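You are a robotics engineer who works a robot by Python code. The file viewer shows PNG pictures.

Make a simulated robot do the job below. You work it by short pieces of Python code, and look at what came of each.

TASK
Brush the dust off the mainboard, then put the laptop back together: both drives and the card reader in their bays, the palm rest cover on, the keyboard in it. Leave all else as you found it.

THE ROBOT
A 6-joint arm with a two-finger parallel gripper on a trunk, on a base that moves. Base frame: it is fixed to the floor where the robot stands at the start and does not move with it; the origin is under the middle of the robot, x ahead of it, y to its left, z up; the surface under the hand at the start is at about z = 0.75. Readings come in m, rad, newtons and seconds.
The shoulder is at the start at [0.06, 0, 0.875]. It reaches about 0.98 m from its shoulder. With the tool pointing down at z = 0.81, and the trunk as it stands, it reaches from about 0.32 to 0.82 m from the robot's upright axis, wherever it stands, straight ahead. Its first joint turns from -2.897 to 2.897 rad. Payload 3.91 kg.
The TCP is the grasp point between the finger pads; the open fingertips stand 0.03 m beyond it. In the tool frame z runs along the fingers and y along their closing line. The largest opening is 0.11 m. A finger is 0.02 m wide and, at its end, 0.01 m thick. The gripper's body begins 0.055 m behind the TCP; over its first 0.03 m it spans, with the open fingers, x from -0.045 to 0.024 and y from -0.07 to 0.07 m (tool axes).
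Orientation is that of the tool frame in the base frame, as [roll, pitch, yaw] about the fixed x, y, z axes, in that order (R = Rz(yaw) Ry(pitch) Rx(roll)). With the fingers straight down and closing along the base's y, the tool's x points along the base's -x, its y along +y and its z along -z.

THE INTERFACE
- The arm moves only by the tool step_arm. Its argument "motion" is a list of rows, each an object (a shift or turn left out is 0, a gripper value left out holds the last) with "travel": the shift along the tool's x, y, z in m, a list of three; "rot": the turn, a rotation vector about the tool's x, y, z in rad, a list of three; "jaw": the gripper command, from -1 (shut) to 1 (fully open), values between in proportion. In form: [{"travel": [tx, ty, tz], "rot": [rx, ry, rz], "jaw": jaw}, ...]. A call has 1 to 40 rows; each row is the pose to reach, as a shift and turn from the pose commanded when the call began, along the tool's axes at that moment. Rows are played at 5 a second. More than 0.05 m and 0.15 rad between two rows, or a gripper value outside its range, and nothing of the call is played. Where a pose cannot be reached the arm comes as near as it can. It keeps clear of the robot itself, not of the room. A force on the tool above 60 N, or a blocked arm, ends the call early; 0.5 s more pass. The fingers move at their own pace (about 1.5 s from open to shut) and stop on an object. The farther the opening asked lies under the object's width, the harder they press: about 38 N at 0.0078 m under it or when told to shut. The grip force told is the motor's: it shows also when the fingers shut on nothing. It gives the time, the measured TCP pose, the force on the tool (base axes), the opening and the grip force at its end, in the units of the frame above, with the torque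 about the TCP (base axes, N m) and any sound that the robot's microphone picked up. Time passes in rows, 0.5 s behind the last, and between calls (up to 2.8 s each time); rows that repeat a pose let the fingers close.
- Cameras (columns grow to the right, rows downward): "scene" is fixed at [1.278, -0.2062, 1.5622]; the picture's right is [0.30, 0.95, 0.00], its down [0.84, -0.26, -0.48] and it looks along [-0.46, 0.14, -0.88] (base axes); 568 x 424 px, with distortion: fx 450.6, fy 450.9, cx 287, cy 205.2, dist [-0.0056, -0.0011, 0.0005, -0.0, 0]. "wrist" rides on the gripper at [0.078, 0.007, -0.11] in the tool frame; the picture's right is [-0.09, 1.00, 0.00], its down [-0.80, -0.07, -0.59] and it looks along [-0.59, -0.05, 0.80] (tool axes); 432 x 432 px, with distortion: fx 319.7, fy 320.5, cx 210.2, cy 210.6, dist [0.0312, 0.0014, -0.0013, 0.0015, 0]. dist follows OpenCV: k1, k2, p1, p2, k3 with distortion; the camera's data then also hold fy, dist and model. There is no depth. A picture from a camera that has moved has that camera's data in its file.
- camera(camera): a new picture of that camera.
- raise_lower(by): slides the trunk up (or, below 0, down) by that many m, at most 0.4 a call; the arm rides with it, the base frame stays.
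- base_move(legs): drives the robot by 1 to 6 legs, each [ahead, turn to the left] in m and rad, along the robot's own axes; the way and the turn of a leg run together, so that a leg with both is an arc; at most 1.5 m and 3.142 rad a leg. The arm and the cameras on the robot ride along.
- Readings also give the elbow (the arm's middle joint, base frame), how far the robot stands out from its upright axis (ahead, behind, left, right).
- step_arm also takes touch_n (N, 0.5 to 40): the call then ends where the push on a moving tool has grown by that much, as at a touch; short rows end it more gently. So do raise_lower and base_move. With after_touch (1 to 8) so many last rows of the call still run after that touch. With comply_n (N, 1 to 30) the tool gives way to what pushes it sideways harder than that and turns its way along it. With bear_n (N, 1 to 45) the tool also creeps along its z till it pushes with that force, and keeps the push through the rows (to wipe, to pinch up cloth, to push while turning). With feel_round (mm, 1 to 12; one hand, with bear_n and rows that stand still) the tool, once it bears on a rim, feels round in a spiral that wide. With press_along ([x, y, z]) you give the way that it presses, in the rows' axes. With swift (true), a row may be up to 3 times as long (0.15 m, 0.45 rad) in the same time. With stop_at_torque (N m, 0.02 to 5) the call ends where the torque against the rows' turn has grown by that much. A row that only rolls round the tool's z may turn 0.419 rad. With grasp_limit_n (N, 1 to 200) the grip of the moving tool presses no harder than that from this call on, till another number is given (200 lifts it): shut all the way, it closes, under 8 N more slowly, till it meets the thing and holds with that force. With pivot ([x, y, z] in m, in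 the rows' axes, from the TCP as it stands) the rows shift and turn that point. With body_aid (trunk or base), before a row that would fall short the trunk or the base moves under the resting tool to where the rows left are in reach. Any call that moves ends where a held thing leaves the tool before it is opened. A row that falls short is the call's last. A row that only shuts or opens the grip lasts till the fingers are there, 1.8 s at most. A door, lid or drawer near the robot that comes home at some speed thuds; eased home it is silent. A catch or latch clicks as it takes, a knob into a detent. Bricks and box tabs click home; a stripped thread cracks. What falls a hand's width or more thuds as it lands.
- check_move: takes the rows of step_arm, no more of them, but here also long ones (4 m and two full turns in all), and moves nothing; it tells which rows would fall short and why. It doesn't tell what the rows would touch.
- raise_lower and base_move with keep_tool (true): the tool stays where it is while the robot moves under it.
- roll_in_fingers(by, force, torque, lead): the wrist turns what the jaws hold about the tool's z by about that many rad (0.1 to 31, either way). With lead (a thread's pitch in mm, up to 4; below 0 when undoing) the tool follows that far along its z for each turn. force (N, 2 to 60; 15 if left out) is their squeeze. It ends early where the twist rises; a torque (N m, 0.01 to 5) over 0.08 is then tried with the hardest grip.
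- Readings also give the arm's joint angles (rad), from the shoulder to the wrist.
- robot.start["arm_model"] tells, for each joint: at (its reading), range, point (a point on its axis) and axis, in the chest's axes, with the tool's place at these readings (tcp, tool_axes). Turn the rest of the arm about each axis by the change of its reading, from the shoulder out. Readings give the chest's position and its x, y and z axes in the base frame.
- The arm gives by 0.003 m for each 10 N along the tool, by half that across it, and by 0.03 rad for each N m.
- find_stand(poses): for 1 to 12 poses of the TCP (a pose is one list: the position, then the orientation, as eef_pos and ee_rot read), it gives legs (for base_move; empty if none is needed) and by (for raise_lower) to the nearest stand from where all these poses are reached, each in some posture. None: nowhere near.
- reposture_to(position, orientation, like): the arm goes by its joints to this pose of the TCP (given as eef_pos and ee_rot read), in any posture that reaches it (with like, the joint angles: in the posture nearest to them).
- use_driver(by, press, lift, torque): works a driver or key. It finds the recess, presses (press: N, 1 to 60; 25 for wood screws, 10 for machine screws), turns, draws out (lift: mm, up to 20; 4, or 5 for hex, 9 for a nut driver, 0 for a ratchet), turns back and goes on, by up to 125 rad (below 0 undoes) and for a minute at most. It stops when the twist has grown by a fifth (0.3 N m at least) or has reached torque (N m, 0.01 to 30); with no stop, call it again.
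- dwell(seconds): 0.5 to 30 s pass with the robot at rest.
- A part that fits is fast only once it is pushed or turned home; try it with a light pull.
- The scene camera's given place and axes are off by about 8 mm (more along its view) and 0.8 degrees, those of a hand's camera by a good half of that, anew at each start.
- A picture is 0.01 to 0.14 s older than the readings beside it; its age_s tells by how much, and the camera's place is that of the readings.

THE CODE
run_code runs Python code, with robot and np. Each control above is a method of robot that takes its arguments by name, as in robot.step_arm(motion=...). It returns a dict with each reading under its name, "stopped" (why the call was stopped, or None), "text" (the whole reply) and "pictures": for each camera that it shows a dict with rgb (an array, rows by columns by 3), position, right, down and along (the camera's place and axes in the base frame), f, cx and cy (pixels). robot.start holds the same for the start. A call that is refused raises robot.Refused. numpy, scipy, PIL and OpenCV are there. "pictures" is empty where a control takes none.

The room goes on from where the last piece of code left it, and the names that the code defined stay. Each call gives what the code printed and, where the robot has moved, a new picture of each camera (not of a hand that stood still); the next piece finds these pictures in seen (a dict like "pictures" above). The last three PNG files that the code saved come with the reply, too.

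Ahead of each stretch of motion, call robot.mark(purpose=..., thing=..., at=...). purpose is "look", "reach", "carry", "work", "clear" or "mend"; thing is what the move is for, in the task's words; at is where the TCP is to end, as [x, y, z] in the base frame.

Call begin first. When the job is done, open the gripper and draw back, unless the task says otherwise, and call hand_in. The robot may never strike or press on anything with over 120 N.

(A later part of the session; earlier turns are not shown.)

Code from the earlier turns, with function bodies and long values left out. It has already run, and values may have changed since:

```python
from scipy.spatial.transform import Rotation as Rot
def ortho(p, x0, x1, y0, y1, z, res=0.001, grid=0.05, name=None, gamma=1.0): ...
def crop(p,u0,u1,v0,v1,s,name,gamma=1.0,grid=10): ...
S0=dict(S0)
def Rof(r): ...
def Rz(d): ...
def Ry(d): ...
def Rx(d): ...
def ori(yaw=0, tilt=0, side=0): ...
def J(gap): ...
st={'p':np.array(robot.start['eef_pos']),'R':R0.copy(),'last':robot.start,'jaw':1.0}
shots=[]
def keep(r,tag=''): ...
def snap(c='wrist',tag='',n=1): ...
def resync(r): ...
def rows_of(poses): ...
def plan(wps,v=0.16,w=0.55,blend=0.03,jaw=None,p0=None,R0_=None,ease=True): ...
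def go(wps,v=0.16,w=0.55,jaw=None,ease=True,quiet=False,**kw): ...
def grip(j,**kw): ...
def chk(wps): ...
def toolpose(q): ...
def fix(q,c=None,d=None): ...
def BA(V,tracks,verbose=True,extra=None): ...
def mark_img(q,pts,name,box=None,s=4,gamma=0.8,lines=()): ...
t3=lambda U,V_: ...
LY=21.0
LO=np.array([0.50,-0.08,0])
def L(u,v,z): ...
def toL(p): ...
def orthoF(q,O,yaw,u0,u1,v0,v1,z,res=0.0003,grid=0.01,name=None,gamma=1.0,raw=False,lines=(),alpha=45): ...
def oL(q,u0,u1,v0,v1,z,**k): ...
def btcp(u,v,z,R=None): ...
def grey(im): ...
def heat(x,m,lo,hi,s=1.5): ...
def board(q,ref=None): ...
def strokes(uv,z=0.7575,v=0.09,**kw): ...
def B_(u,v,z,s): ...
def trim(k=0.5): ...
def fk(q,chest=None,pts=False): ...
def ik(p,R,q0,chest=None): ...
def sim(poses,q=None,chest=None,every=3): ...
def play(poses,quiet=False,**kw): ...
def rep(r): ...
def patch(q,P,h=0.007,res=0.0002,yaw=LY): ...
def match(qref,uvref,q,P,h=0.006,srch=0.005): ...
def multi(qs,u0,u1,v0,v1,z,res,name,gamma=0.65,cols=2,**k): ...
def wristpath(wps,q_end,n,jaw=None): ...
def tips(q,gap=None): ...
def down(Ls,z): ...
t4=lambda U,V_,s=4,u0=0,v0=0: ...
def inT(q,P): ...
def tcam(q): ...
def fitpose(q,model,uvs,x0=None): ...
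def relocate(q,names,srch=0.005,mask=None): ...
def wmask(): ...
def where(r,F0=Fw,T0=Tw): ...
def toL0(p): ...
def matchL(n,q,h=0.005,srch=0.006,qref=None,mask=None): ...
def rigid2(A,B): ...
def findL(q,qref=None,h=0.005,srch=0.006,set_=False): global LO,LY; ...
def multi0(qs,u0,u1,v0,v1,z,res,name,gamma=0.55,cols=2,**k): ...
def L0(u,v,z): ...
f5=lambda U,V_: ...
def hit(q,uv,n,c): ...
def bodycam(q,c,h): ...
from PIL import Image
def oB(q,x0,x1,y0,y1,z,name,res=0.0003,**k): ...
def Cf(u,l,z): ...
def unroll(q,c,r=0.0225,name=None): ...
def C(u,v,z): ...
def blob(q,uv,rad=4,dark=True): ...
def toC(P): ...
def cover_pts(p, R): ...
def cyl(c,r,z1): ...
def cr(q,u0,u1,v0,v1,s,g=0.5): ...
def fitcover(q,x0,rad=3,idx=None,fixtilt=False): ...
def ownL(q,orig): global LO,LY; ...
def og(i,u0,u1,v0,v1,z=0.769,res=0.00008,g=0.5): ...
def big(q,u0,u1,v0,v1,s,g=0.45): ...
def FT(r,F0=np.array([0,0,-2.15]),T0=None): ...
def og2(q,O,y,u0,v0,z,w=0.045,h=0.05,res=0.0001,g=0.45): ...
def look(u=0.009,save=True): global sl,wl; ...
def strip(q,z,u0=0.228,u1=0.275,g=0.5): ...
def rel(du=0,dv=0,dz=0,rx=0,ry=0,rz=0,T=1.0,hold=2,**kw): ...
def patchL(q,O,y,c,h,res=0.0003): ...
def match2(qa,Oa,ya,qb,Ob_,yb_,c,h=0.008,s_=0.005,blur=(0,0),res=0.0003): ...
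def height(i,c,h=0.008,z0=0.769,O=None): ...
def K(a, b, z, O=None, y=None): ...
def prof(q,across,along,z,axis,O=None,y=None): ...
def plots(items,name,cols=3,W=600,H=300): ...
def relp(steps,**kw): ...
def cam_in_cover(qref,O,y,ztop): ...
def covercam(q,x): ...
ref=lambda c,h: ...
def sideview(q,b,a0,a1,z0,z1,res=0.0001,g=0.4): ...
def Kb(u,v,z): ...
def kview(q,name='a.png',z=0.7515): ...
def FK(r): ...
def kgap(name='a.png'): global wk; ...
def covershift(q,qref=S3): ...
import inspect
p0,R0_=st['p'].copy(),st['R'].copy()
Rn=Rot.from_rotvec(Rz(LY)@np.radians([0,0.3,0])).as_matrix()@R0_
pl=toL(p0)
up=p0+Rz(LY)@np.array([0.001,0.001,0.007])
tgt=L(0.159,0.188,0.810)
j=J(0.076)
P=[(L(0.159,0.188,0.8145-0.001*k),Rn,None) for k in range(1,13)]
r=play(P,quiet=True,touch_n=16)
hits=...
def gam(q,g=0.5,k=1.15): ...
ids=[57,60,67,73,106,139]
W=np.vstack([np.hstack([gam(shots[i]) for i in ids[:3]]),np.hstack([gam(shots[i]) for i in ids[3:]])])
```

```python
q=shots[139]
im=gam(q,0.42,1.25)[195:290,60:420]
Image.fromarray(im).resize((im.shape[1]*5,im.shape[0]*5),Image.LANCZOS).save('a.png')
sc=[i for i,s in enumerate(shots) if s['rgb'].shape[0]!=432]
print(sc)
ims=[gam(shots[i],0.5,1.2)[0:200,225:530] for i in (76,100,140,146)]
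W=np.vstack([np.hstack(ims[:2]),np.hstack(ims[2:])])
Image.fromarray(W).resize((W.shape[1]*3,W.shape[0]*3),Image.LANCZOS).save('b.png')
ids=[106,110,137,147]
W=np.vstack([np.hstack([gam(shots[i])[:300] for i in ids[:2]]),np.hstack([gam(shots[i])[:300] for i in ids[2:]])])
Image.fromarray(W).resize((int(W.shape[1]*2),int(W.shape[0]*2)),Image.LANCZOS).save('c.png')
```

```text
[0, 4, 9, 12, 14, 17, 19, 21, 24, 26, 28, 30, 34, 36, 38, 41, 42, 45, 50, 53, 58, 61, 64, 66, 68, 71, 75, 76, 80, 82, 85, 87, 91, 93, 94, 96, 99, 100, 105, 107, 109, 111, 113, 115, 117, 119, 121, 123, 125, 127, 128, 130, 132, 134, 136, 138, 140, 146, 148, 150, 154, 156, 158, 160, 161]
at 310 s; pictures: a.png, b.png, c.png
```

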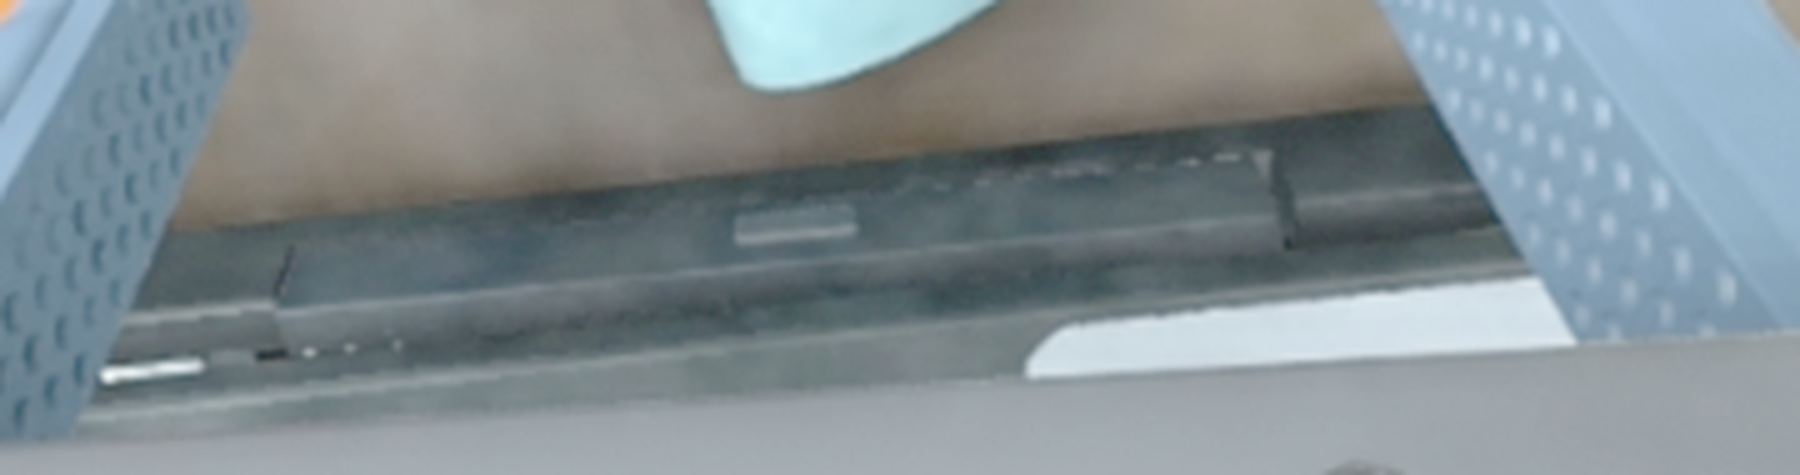

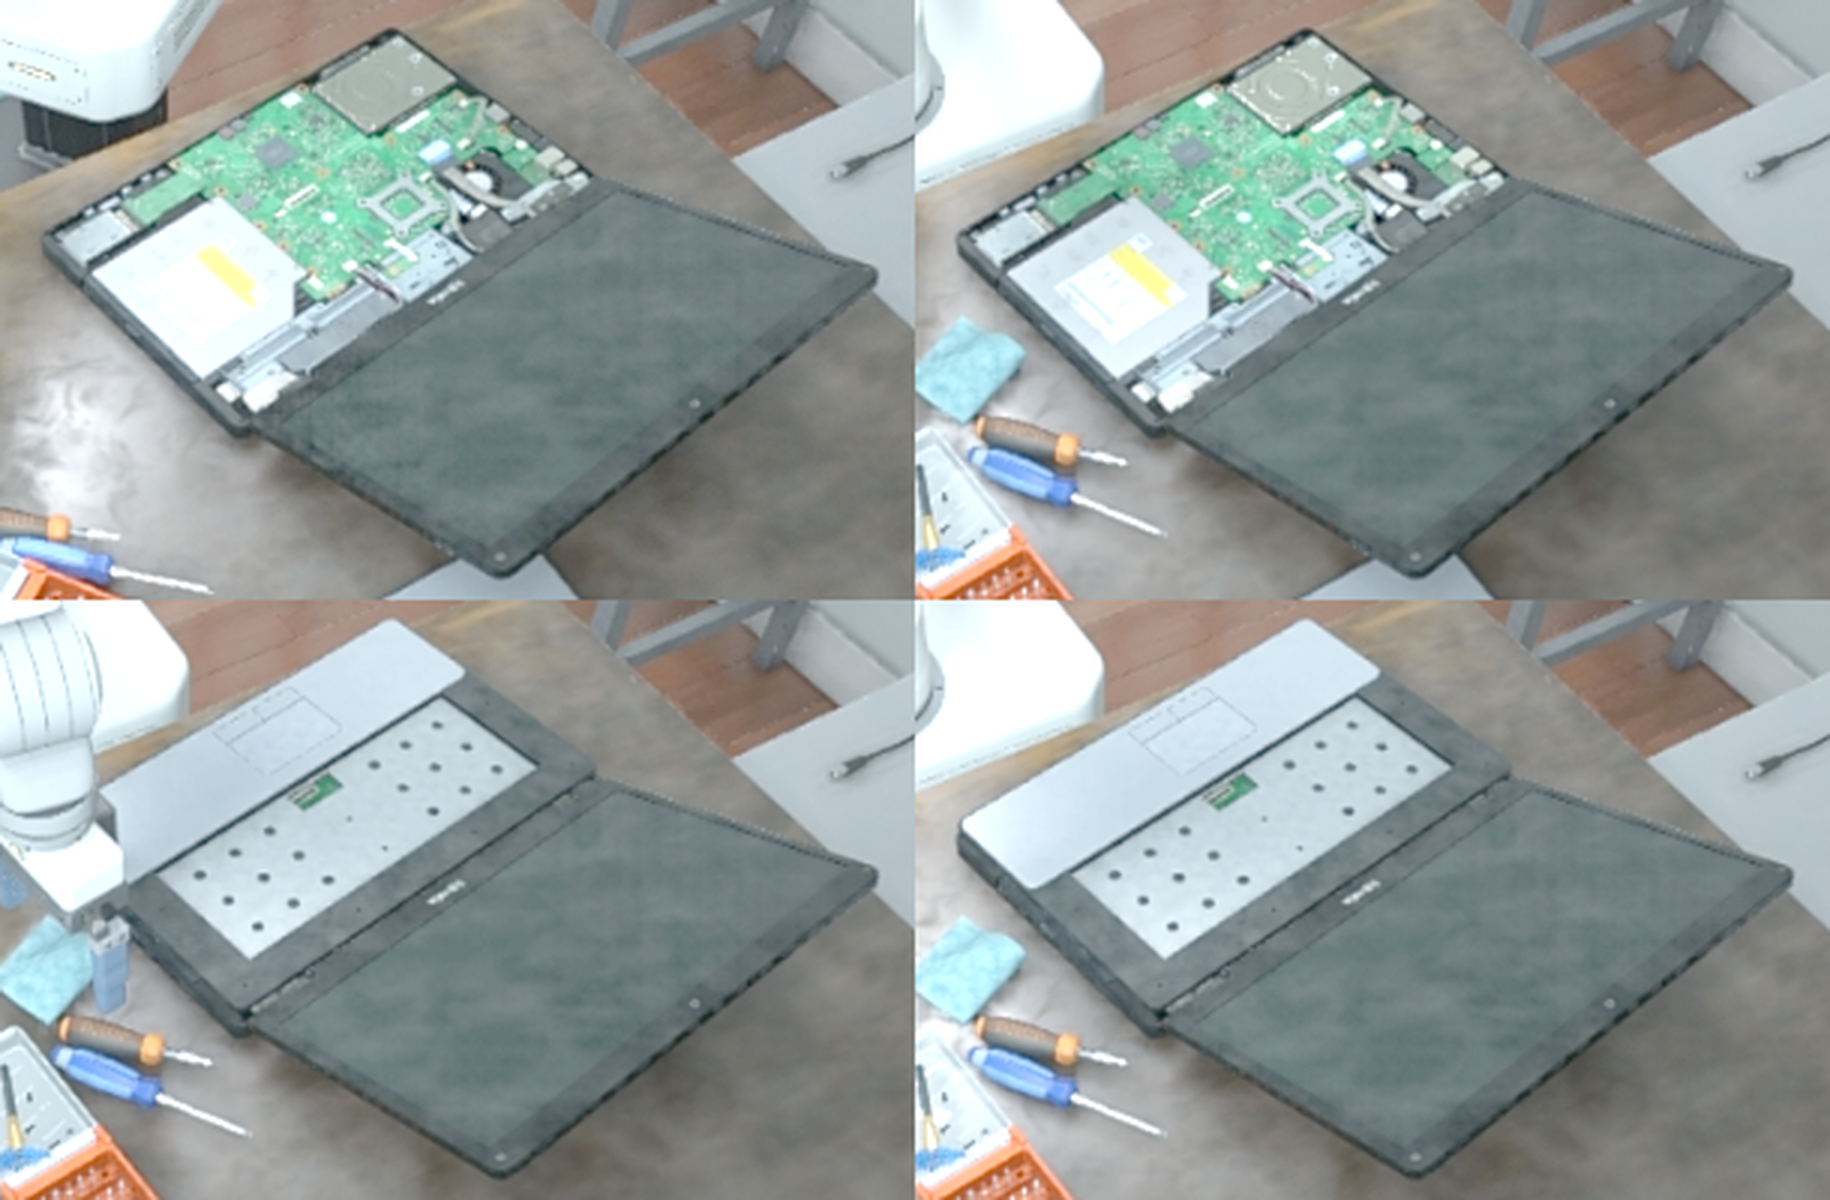

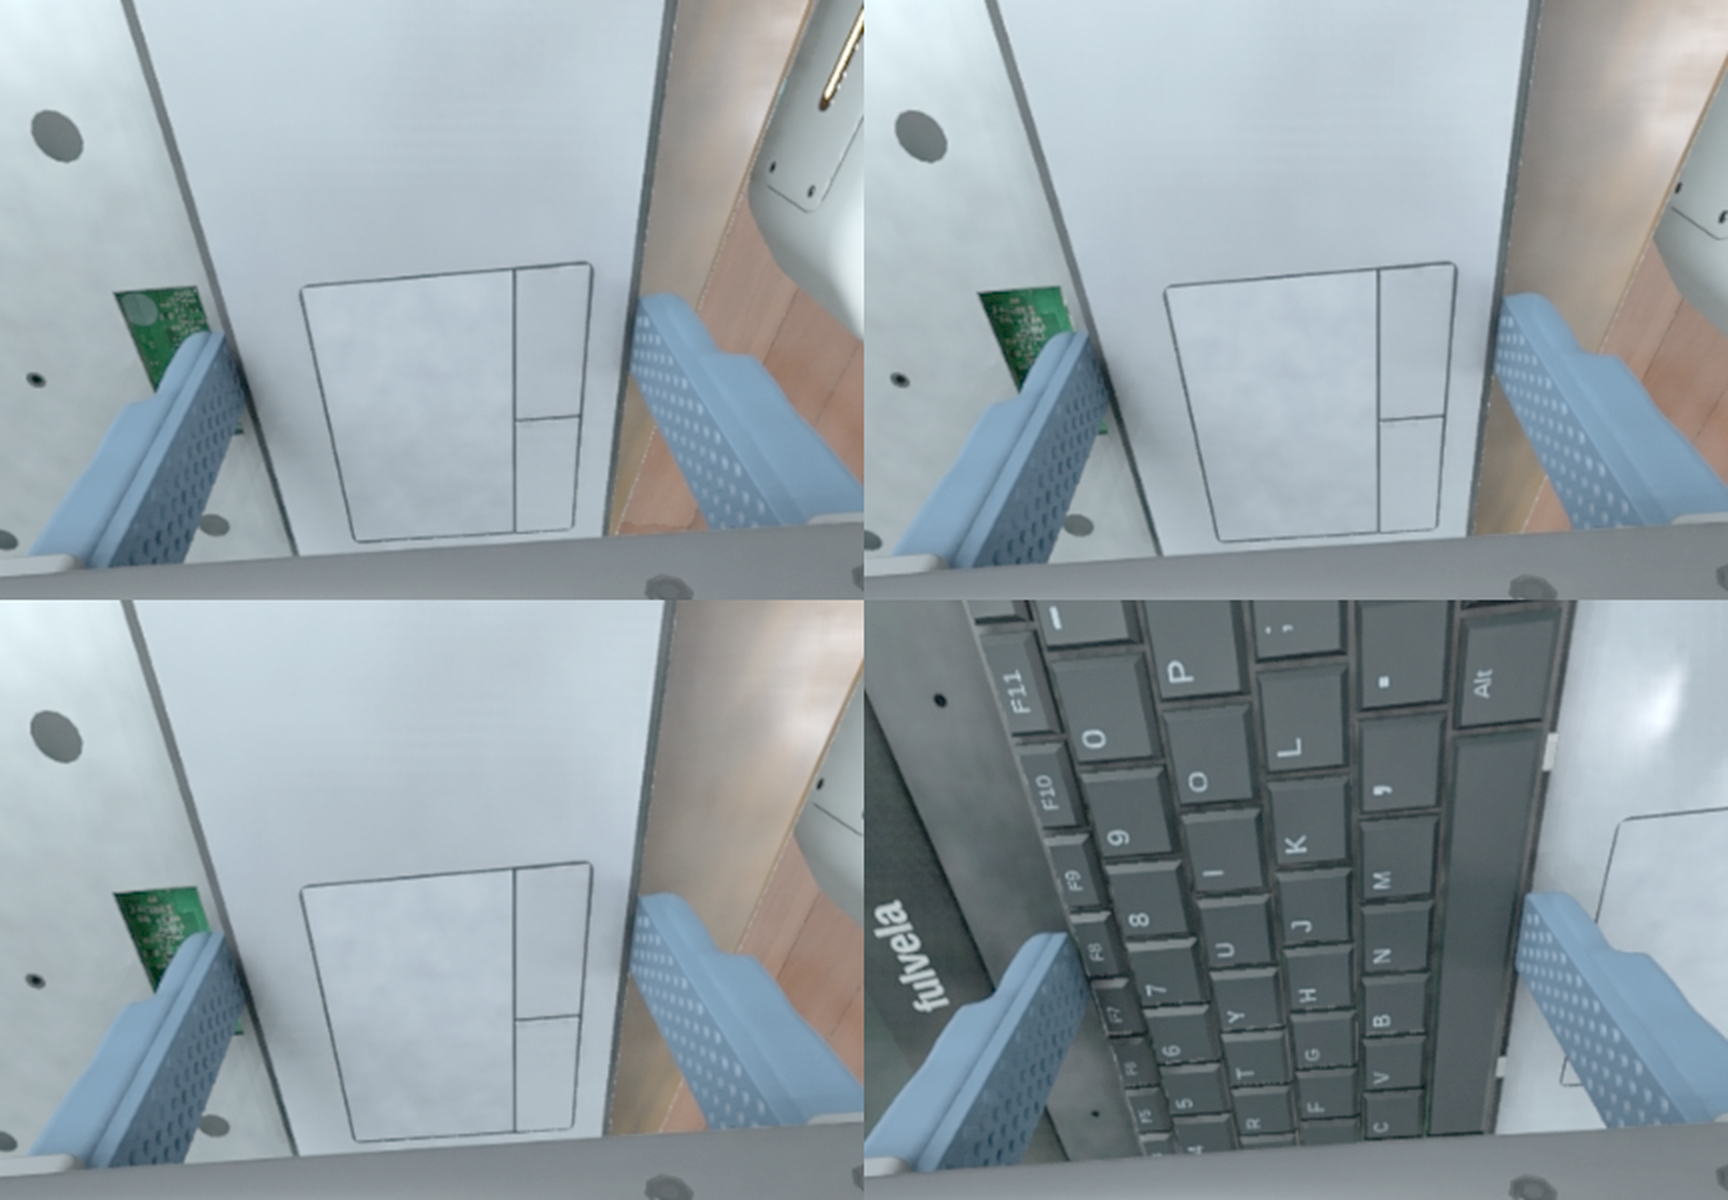

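```python
sk12=snap('scene',n=12)
for i in (138,140,146,148,150,156,160): 
    print(i,end=' ');covershift(sk12,shots[i])
# back features
for i in (140,146,160):
    o=[]
    for n,c in[('hole L',(0.230,0.019,0.780)),('hole M',(0.231,0.129,0.780)),('backL',(0.243,0.012,0.780)),('backR',(0.243,0.355,0.780))]:
        d,mv=match2(shots[i],LO,LY,sk12,LO,LY,np.array(c),h=0.008,s_=0.005)
        o.append((n,None if d is None else np.round(d*1000,2).tolist(),round(mv,2)))
    print(i,o)
A=np.array(oL(shots[100],-0.01,0.06,-0.03,0.41,0.770,res=0.00025,gamma=0.45,alpha=35,grid=0.01))
B=np.array(oL(shots[146],-0.01,0.06,-0.03,0.41,0.777,res=0.00025,gamma=0.45,alpha=35,grid=0.01))
C=np.array(oL(sk12,-0.01,0.06,-0.03,0.41,0.777,res=0.00025,gamma=0.45,alpha=35,grid=0.01))
Image.fromarray(np.vstack([A,B,C])).save('a.png')
```

```text
138 [('FL', [-2.7100000381469727, 0.5699999928474426], 0.98), ('BL silver', [-2.049999952316284, 0.5199999809265137], 1.0), ('BR silver', [-2.809999942779541, -0.019999999552965164], 1.0), ('FR', None, 0.26), ('logo', [-0.009999999776482582, 0.029999999329447746], 1.0), ('wall', [-0.23999999463558197, -0.18000000715255737], 0.94)]
140 [('FL', None, 0.39), ('BL silver', None, 0.91), ('BR silver', [-2.0, -0.20999999344348907], 1.0), ('FR', None, 0.26), ('logo', [-0.0, 0.019999999552965164], 1.0), ('wall', None, 0.15)]
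146 [('FL', [-1.5399999618530273, -0.14000000059604645], 0.97), ('BL silver', [-0.8500000238418579, 0.17000000178813934], 1.0), ('BR silver', [-2.0, -0.2199999988079071], 1.0), ('FR', None, 0.26), ('logo', [0.0, 0.029999999329447746], 1.0), ('wall', [0.029999999329447746, -0.5199999809265137], 0.89)]
148 [('FL', [-1.5399999618530273, 0.20000000298023224], 1.0), ('BL silver', [-0.8799999952316284, 0.10999999940395355], 1.0), ('BR silver', [-1.7300000190734863, -0.27000001072883606], 1.0), ('FR', None, 0.95), ('logo', [-0.03999999910593033, 0.029999999329447746], 0.99), ('wall', [-0.009999999776482582, -0.05999999865889549], 0.99)]
150 [('FL', [-1.5399999618530273, 0.23000000417232513], 1.0), ('BL silver', [-0.8799999952316284, 0.09000000357627869], 1.0), ('BR silver', [-1.840000033378601, -0.25], 1.0), ('FR', [2.9200000762939453, -1.4800000190734863], 1.0), ('logo', [-0.029999999329447746, 0.05000000074505806], 1.0), ('wall', [0.009999999776482582, -0.029999999329447746], 0.99)]
156 [('FL', [-0.44999998807907104, -0.25], 1.0), ('BL silver', [-0.5199999809265137, -0.11999999731779099], 1.0), ('BR silver', [-0.7699999809265137, 0.05999999865889549], 1.0), ('FR', [2.859999895095825, 1.1299999952316284], 0.99), ('logo', [-0.029999999329447746, 0.05000000074505806], 1.0), ('wall', [-0.019999999552965164, -0.019999999552965164], 0.96)]
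160 [('FL', [-0.029999999329447746, -0.1599999964237213], 1.0), ('BL silver', [0.18000000715255737, -0.09000000357627869], 1.0), ('BR silver', [-0.05000000074505806, -0.07999999821186066], 1.0), ('FR', None, 0.99), ('logo', [-0.009999999776482582, 0.029999999329447746], 1.0), ('wall', [0.17000000178813934, 0.03999999910593033], 0.98)]
140 [('hole L', [-0.4300000071525574, -0.25], 0.94), ('hole M', [-0.5, -0.550000011920929], 0.83), ('backL', [-1.309999942779541, 0.019999999552965164], 0.92), ('backR', [-1.7699999809265137, -0.3400000035762787], 0.96)]
146 [('hole L', [-0.4099999964237213, -0.20000000298023224], 0.94), ('hole M', [-0.5199999809265137, -0.6200000047683716], 0.83), ('backL', [-1.4900000095367432, -0.47999998927116394], 0.81), ('backR', [-1.7799999713897705, -1.0299999713897705], 0.95)]
160 [('hole L', [0.05000000074505806, 0.03999999910593033], 0.98), ('hole M', [0.07000000029802322, 0.09000000357627869], 0.97), ('backL', [0.07000000029802322, -0.1899999976158142], 1.0), ('backR', [0.009999999776482582, 0.009999999776482582], 0.99)]
at 310 s; pictures: a.png
```

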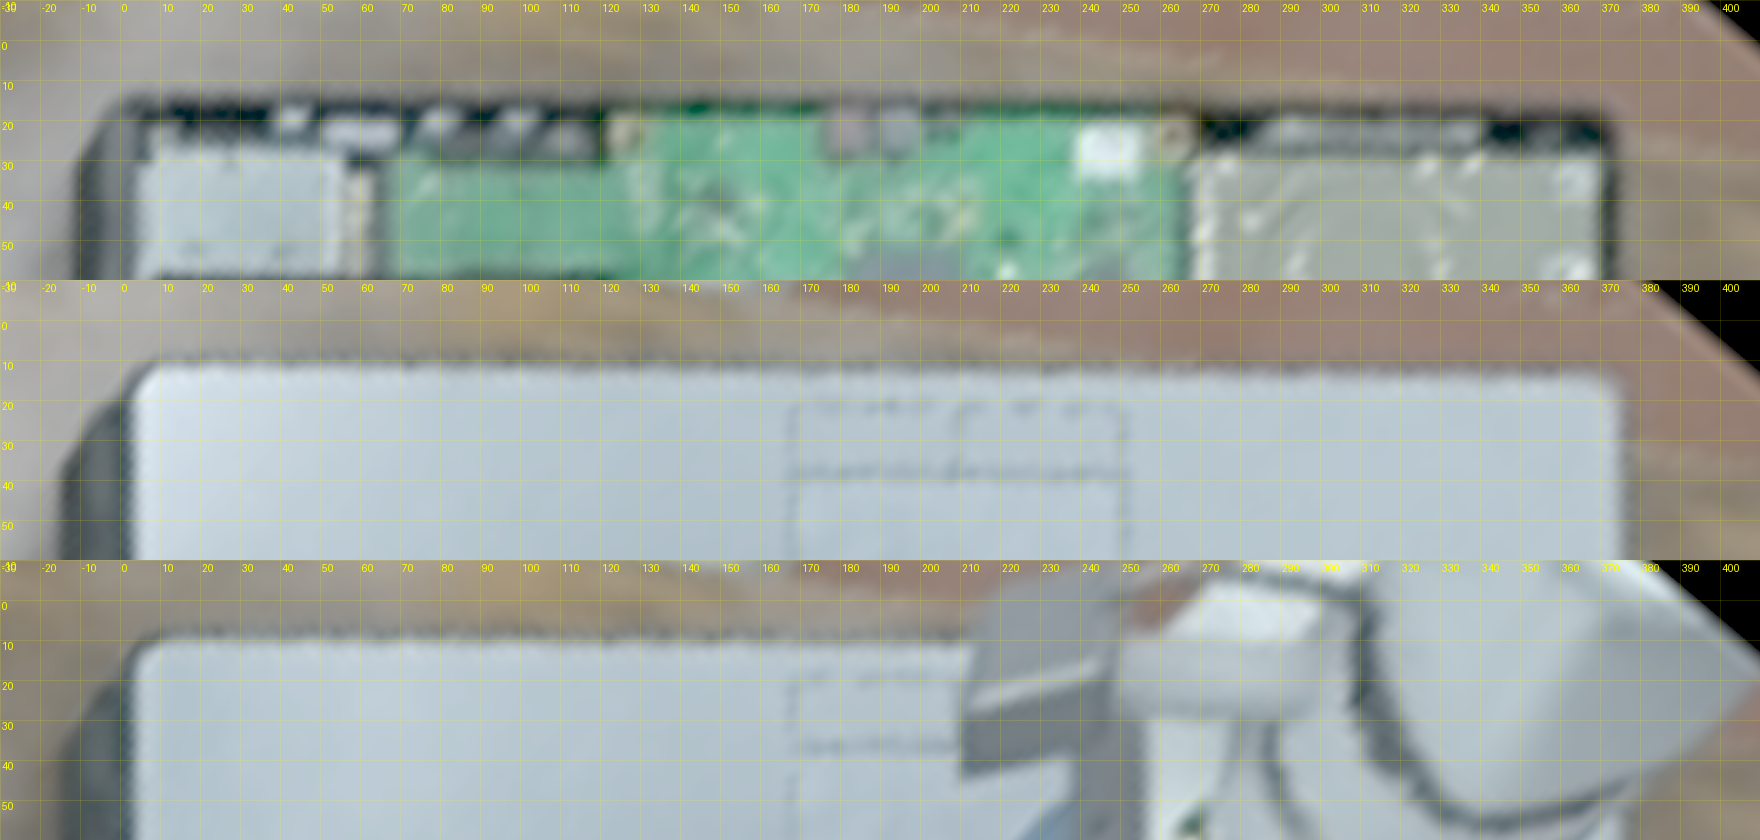

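```python
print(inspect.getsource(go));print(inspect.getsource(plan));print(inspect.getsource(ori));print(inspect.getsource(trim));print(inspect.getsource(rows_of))
Rf=Rot.from_rotvec(Rz(LY)@np.radians([0,-4.5,0])).as_matrix()@ori(np.degrees(LY)+90-0.3) if abs(LY)<2 else None
print(LY, np.round(st['R'],3), np.round(Rf,3))
```

```text
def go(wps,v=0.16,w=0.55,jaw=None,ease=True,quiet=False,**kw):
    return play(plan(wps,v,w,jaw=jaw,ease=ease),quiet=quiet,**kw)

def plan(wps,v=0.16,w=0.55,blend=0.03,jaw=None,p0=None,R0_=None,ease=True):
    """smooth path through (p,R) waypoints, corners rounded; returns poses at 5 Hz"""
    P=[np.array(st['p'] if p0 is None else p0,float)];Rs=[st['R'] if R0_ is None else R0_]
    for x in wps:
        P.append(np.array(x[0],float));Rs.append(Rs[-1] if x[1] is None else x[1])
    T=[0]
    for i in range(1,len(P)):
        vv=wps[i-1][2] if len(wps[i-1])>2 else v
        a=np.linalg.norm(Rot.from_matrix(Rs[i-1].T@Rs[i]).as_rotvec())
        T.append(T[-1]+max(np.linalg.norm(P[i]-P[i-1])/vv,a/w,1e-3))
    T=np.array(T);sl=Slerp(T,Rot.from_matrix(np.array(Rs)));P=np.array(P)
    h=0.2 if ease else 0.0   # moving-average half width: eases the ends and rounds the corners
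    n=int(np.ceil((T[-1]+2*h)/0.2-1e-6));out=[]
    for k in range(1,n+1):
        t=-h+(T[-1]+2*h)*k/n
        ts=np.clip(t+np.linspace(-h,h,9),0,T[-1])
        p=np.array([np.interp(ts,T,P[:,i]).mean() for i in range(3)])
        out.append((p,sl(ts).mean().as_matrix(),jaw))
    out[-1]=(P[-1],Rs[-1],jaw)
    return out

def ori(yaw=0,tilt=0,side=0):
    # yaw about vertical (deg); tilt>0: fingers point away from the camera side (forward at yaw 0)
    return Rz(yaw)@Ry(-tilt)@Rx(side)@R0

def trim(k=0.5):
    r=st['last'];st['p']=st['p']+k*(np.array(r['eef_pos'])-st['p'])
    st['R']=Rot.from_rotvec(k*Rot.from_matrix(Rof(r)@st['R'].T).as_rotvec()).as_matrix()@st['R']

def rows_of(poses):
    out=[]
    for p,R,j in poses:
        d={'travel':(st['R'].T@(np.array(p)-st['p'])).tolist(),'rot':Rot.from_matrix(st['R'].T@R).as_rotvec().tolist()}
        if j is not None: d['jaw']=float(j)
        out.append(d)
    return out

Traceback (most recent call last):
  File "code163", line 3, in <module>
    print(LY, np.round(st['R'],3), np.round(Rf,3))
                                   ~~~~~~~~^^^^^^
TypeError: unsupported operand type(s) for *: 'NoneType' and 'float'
at 310 s; pictures: none, as the robot has not moved
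```

```python
Rl=ori(LY+90-0.3)
assert np.linalg.norm(Rot.from_matrix(Rl@st['R'].T).as_rotvec())<0.03
Rf=Rot.from_rotvec(Rz(LY)@np.radians([0,-4.5,0])).as_matrix()@Rl
end=L(0.0555,0.189,0.8088)
for s in (-1,1):
    print('tip',np.round(toL(end+Rf@np.array([0,s*0.055,0.0313]))*1000,1))
robot.mark(purpose='reach',thing='palm rest cover',at=[float(x) for x in end])
P=plan([(L(0.157,0.188,0.822),None,0.06),(L(0.062,0.189,0.826),Rf,0.14),(L(0.0555,0.189,0.821),Rf,0.04),(end,Rf,0.025)])
P=[(p,R,(None if i<1 else 1.0)) for i,(p,R,_) in enumerate(P)]
for p,R,j in P: print(np.round(toL(p)*1000,1),j)
r=play(P,quiet=True);rep(r);FK(r)
wf=snap('wrist',n=4)
oL(wf,-0.006,0.03,0.11,0.25,0.777,res=0.00008,gamma=0.5,alpha=35,grid=0.002,name='a.png')
Image.fromarray(gam(wf)).resize((864,864),Image.LANCZOS).save('b.png')
```

```text
tip [112.8 188.7 781.9]
tip [  3.1 189.3 773.3]
[157.8 188.4 813.2] None
[149.9 188.2 818.8] 1.0
[130.2 188.3 823.1] 1.0
[102.7 188.6 824.3] 1.0
[ 77.1 188.8 824.9] 1.0
[ 60.9 189.  823. ] 1.0
[ 56.1 189.  818.6] 1.0
[ 55.5 189.  813.7] 1.0
[ 55.5 189.  810.2] 1.0
[ 55.5 189.  808.8] 1.0
t 312.4 pos [0.4877, 0.1134, 0.8094] rot [-3.062, -0.003, -1.179] F [-0.6, -0.8, 0.7] T [-0.03, 0.0, 0.04] gap 0.11 grip 0.1 stop 
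tcp L [ 56.2 189.2 809.4] dF L [-0.86 -0.51  1.9 ] dT L [-0.028  0.011  0.04 ]
at 312 s; pictures: scene, wrist, a.png, b.png
```

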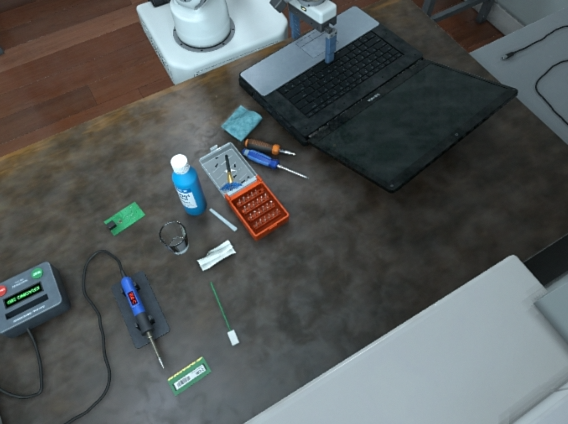

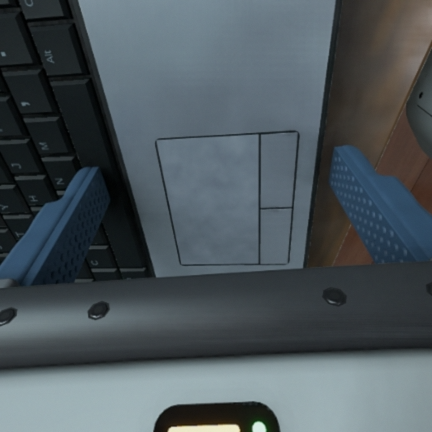

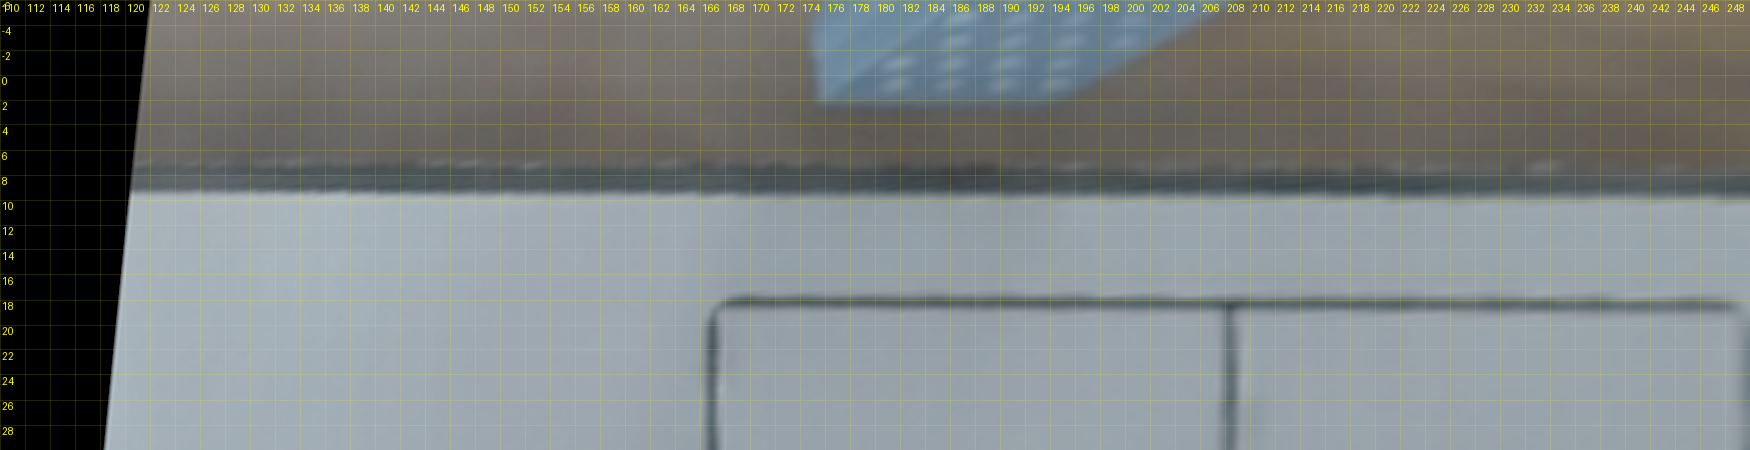

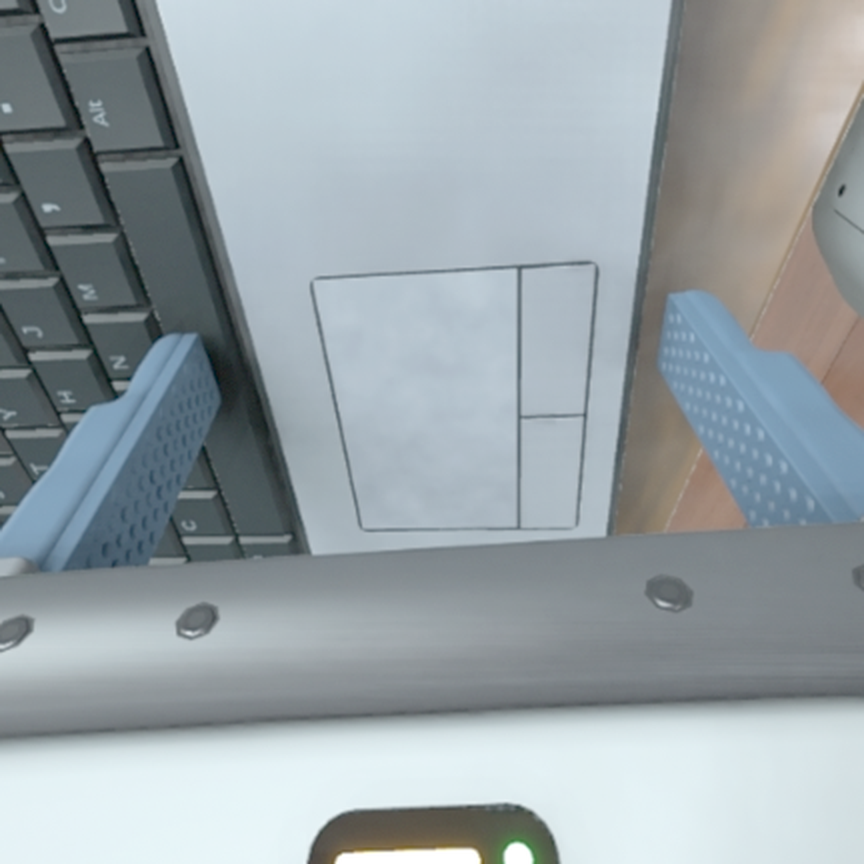

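```python
p=st['p']+Rz(LY)@np.array([0.0072,0,-0.0005])
robot.mark(purpose='work',thing='palm rest cover',at=p.tolist())
r=relp([((3.5,0,-0.5,0,0,0),2),((7.2,0,-0.5,0,0,0),6)],touch_n=6)
FK(r)
wf=snap('wrist',n=4)
oL(wf,-0.006,0.03,0.11,0.25,0.777,res=0.00008,gamma=0.5,alpha=35,grid=0.002,name='a.png')
sk13=snap('scene',n=8)
covershift(sk13,sk12);covershift(sk13,shots[138])
```

```text
t 314.7 pos [0.4929, 0.1151, 0.8087] rot [-3.067, -0.001, -1.183] F [0.3, -0.7, 0.6] T [-0.03, 0.03, 0.01] gap 0.11 grip 0.3 stop stopped in row 8: the force on the tool changed by as much a
tcp L [ 61.6 188.8 808.7] dF L [ 0.01 -0.76  2.75] dT L [-0.026 -0.086  0.01 ]
tcp L [ 61.6 188.8 808.7] dF L [ 0.01 -0.76  1.8 ] dT L [-0.016  0.039  0.01 ]
[('FL', [0.38999998569488525, 0.3499999940395355], 0.99), ('BL silver', [0.49000000953674316, -0.05999999865889549], 1.0), ('BR silver', [1.1399999856948853, -0.07999999821186066], 1.0), ('FR', None, 0.69), ('logo', [-0.009999999776482582, -0.019999999552965164], 1.0), ('wall', [0.10999999940395355, 0.07000000029802322], 0.97)]
[('FL', [-2.200000047683716, 0.8999999761581421], 0.99), ('BL silver', [-1.5499999523162842, 0.41999998688697815], 1.0), ('BR silver', [-1.600000023841858, -0.05999999865889549], 1.0), ('FR', [-2.0299999713897705, 0.3100000023841858], 1.0), ('logo', [-0.019999999552965164, 0.009999999776482582], 1.0), ('wall', [-0.2199999988079071, -0.009999999776482582], 0.98)]
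at 315 s; pictures: scene, wrist, a.png
```

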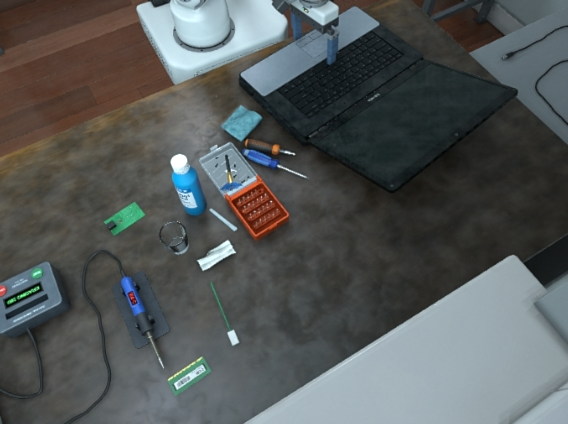

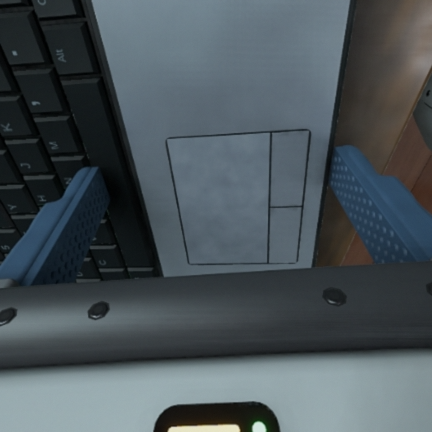

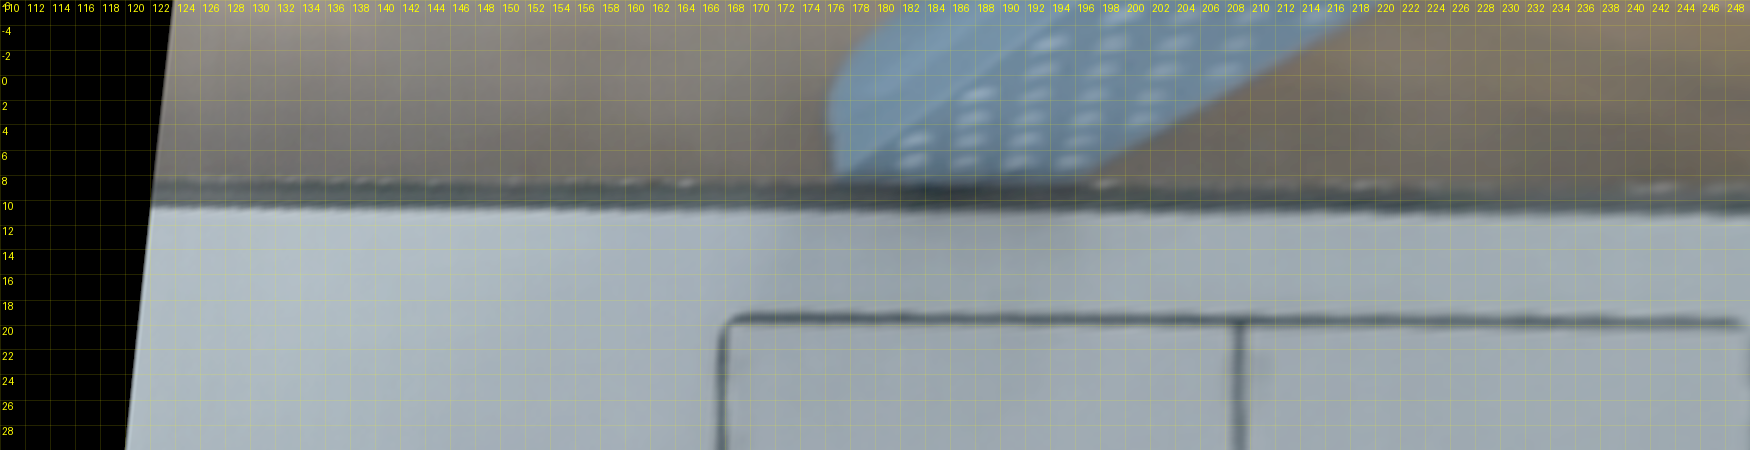

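```python
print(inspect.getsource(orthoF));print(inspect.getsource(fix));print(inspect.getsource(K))
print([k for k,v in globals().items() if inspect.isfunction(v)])
A=np.array(oL(shots[139],0.04,0.25,-0.03,0.025,0.768,res=0.00015,gamma=0.4,alpha=30,grid=0.005))
Image.fromarray(np.rot90(A)).save('a.png')
```

```text
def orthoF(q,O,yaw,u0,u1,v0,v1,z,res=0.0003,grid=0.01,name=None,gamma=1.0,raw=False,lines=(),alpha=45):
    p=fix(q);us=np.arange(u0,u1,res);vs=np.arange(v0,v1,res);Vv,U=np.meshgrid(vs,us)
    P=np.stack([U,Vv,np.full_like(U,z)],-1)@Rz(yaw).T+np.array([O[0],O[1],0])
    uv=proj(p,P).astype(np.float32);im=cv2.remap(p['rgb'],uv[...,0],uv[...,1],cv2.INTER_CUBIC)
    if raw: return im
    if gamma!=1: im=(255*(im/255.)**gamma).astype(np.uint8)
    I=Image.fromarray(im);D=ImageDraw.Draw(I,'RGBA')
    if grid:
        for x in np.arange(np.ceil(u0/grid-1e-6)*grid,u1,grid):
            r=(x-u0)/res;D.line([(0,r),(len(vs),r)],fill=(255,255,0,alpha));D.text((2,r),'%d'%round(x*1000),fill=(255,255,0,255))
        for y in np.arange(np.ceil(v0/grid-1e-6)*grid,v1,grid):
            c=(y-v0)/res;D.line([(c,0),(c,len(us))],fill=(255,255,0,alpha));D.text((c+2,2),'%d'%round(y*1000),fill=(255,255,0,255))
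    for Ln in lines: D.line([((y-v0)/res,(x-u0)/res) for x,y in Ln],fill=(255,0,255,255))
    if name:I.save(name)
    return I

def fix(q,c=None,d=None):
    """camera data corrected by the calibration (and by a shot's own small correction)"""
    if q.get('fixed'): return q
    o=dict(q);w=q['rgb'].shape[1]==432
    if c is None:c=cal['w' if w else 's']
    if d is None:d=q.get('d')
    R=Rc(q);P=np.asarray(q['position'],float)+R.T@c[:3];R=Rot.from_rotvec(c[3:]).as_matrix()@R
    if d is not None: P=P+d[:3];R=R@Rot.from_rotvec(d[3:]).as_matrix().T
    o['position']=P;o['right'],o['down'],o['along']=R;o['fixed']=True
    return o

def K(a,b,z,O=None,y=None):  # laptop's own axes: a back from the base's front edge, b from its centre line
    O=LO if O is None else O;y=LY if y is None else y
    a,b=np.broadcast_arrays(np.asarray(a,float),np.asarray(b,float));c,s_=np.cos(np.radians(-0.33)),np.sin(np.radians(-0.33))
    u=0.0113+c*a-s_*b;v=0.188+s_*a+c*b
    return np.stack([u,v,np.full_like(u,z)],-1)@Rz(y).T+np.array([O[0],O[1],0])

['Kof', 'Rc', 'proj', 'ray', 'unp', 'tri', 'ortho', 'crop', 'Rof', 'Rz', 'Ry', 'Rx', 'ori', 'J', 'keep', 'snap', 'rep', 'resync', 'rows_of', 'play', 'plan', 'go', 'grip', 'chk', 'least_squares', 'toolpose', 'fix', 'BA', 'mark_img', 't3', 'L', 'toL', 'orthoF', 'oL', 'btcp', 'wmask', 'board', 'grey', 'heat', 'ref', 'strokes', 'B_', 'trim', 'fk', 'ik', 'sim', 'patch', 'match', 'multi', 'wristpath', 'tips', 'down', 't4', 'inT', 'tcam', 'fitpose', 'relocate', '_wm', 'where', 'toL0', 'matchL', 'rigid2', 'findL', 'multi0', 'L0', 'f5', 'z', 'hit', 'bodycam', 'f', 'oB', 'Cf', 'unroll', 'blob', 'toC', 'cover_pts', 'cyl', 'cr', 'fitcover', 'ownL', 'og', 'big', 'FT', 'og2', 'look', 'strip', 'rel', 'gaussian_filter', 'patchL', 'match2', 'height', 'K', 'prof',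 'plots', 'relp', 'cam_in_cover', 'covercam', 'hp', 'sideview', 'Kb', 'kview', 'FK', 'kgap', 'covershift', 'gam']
at 315 s; pictures: a.png
```

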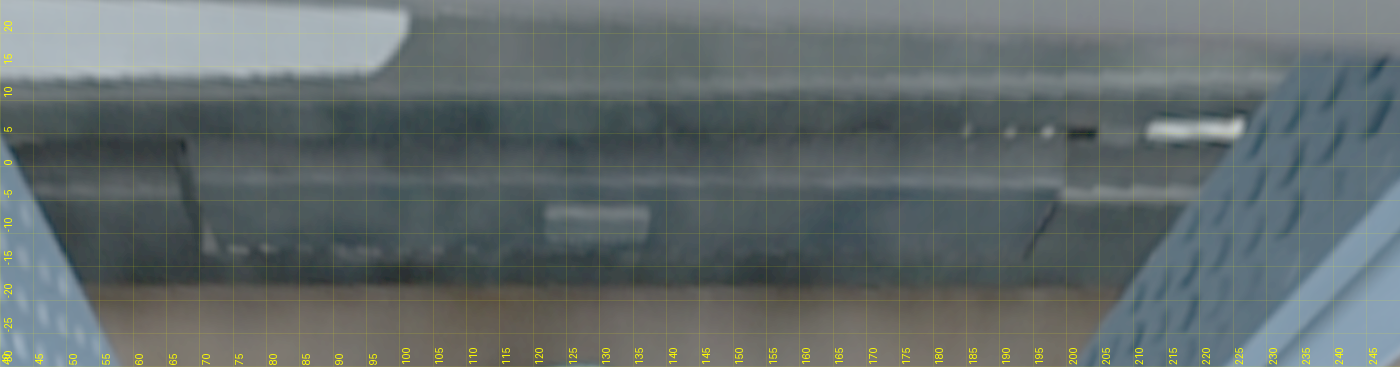

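```python
pl=toL(st['p'])
end=L(0.035,0.189,0.95)
robot.mark(purpose='clear',thing='palm rest cover',at=[float(x) for x in end])
r=go([(L(pl[0]-0.005,pl[1],pl[2]+0.004),None,0.03),(L(0.05,0.189,0.85),None,0.12),(end,Rl,0.16)],jaw=1.0,quiet=True)
rep(r)
sk14=snap('scene',n=12);w14=snap('wrist',n=6)
covershift(sk14,sk13)
Image.fromarray(gam(sk14,0.6,1.1)).resize((568*3,424*3),Image.LANCZOS).save('a.png')
Image.fromarray(gam(w14,0.55,1.1)).resize((432*3,432*3),Image.LANCZOS).save('b.png')
oL(sk14,-0.02,0.30,-0.03,0.41,0.779,res=0.0003,gamma=0.45,alpha=25,grid=0.02,name='c.png')
```

```text
t 316.6 pos [0.4662, 0.1021, 0.9505] rot [-3.13, 0.003, -1.183] F [-0.1, -0.6, -0.1] T [0.0, 0.02, 0.04] gap 0.11 grip 0.0 stop 
[('FL', [0.12999999523162842, 0.11999999731779099], 0.99), ('BL silver', [-0.019999999552965164, 0.05000000074505806], 1.0), ('BR silver', [0.0, 0.009999999776482582], 1.0), ('FR', [-0.03999999910593033, 0.03999999910593033], 1.0), ('logo', [-0.0, -0.009999999776482582], 1.0), ('wall', [-0.009999999776482582, 0.3799999952316284], 0.95)]
at 317 s; pictures: scene, wrist, a.png, b.png, c.png
```

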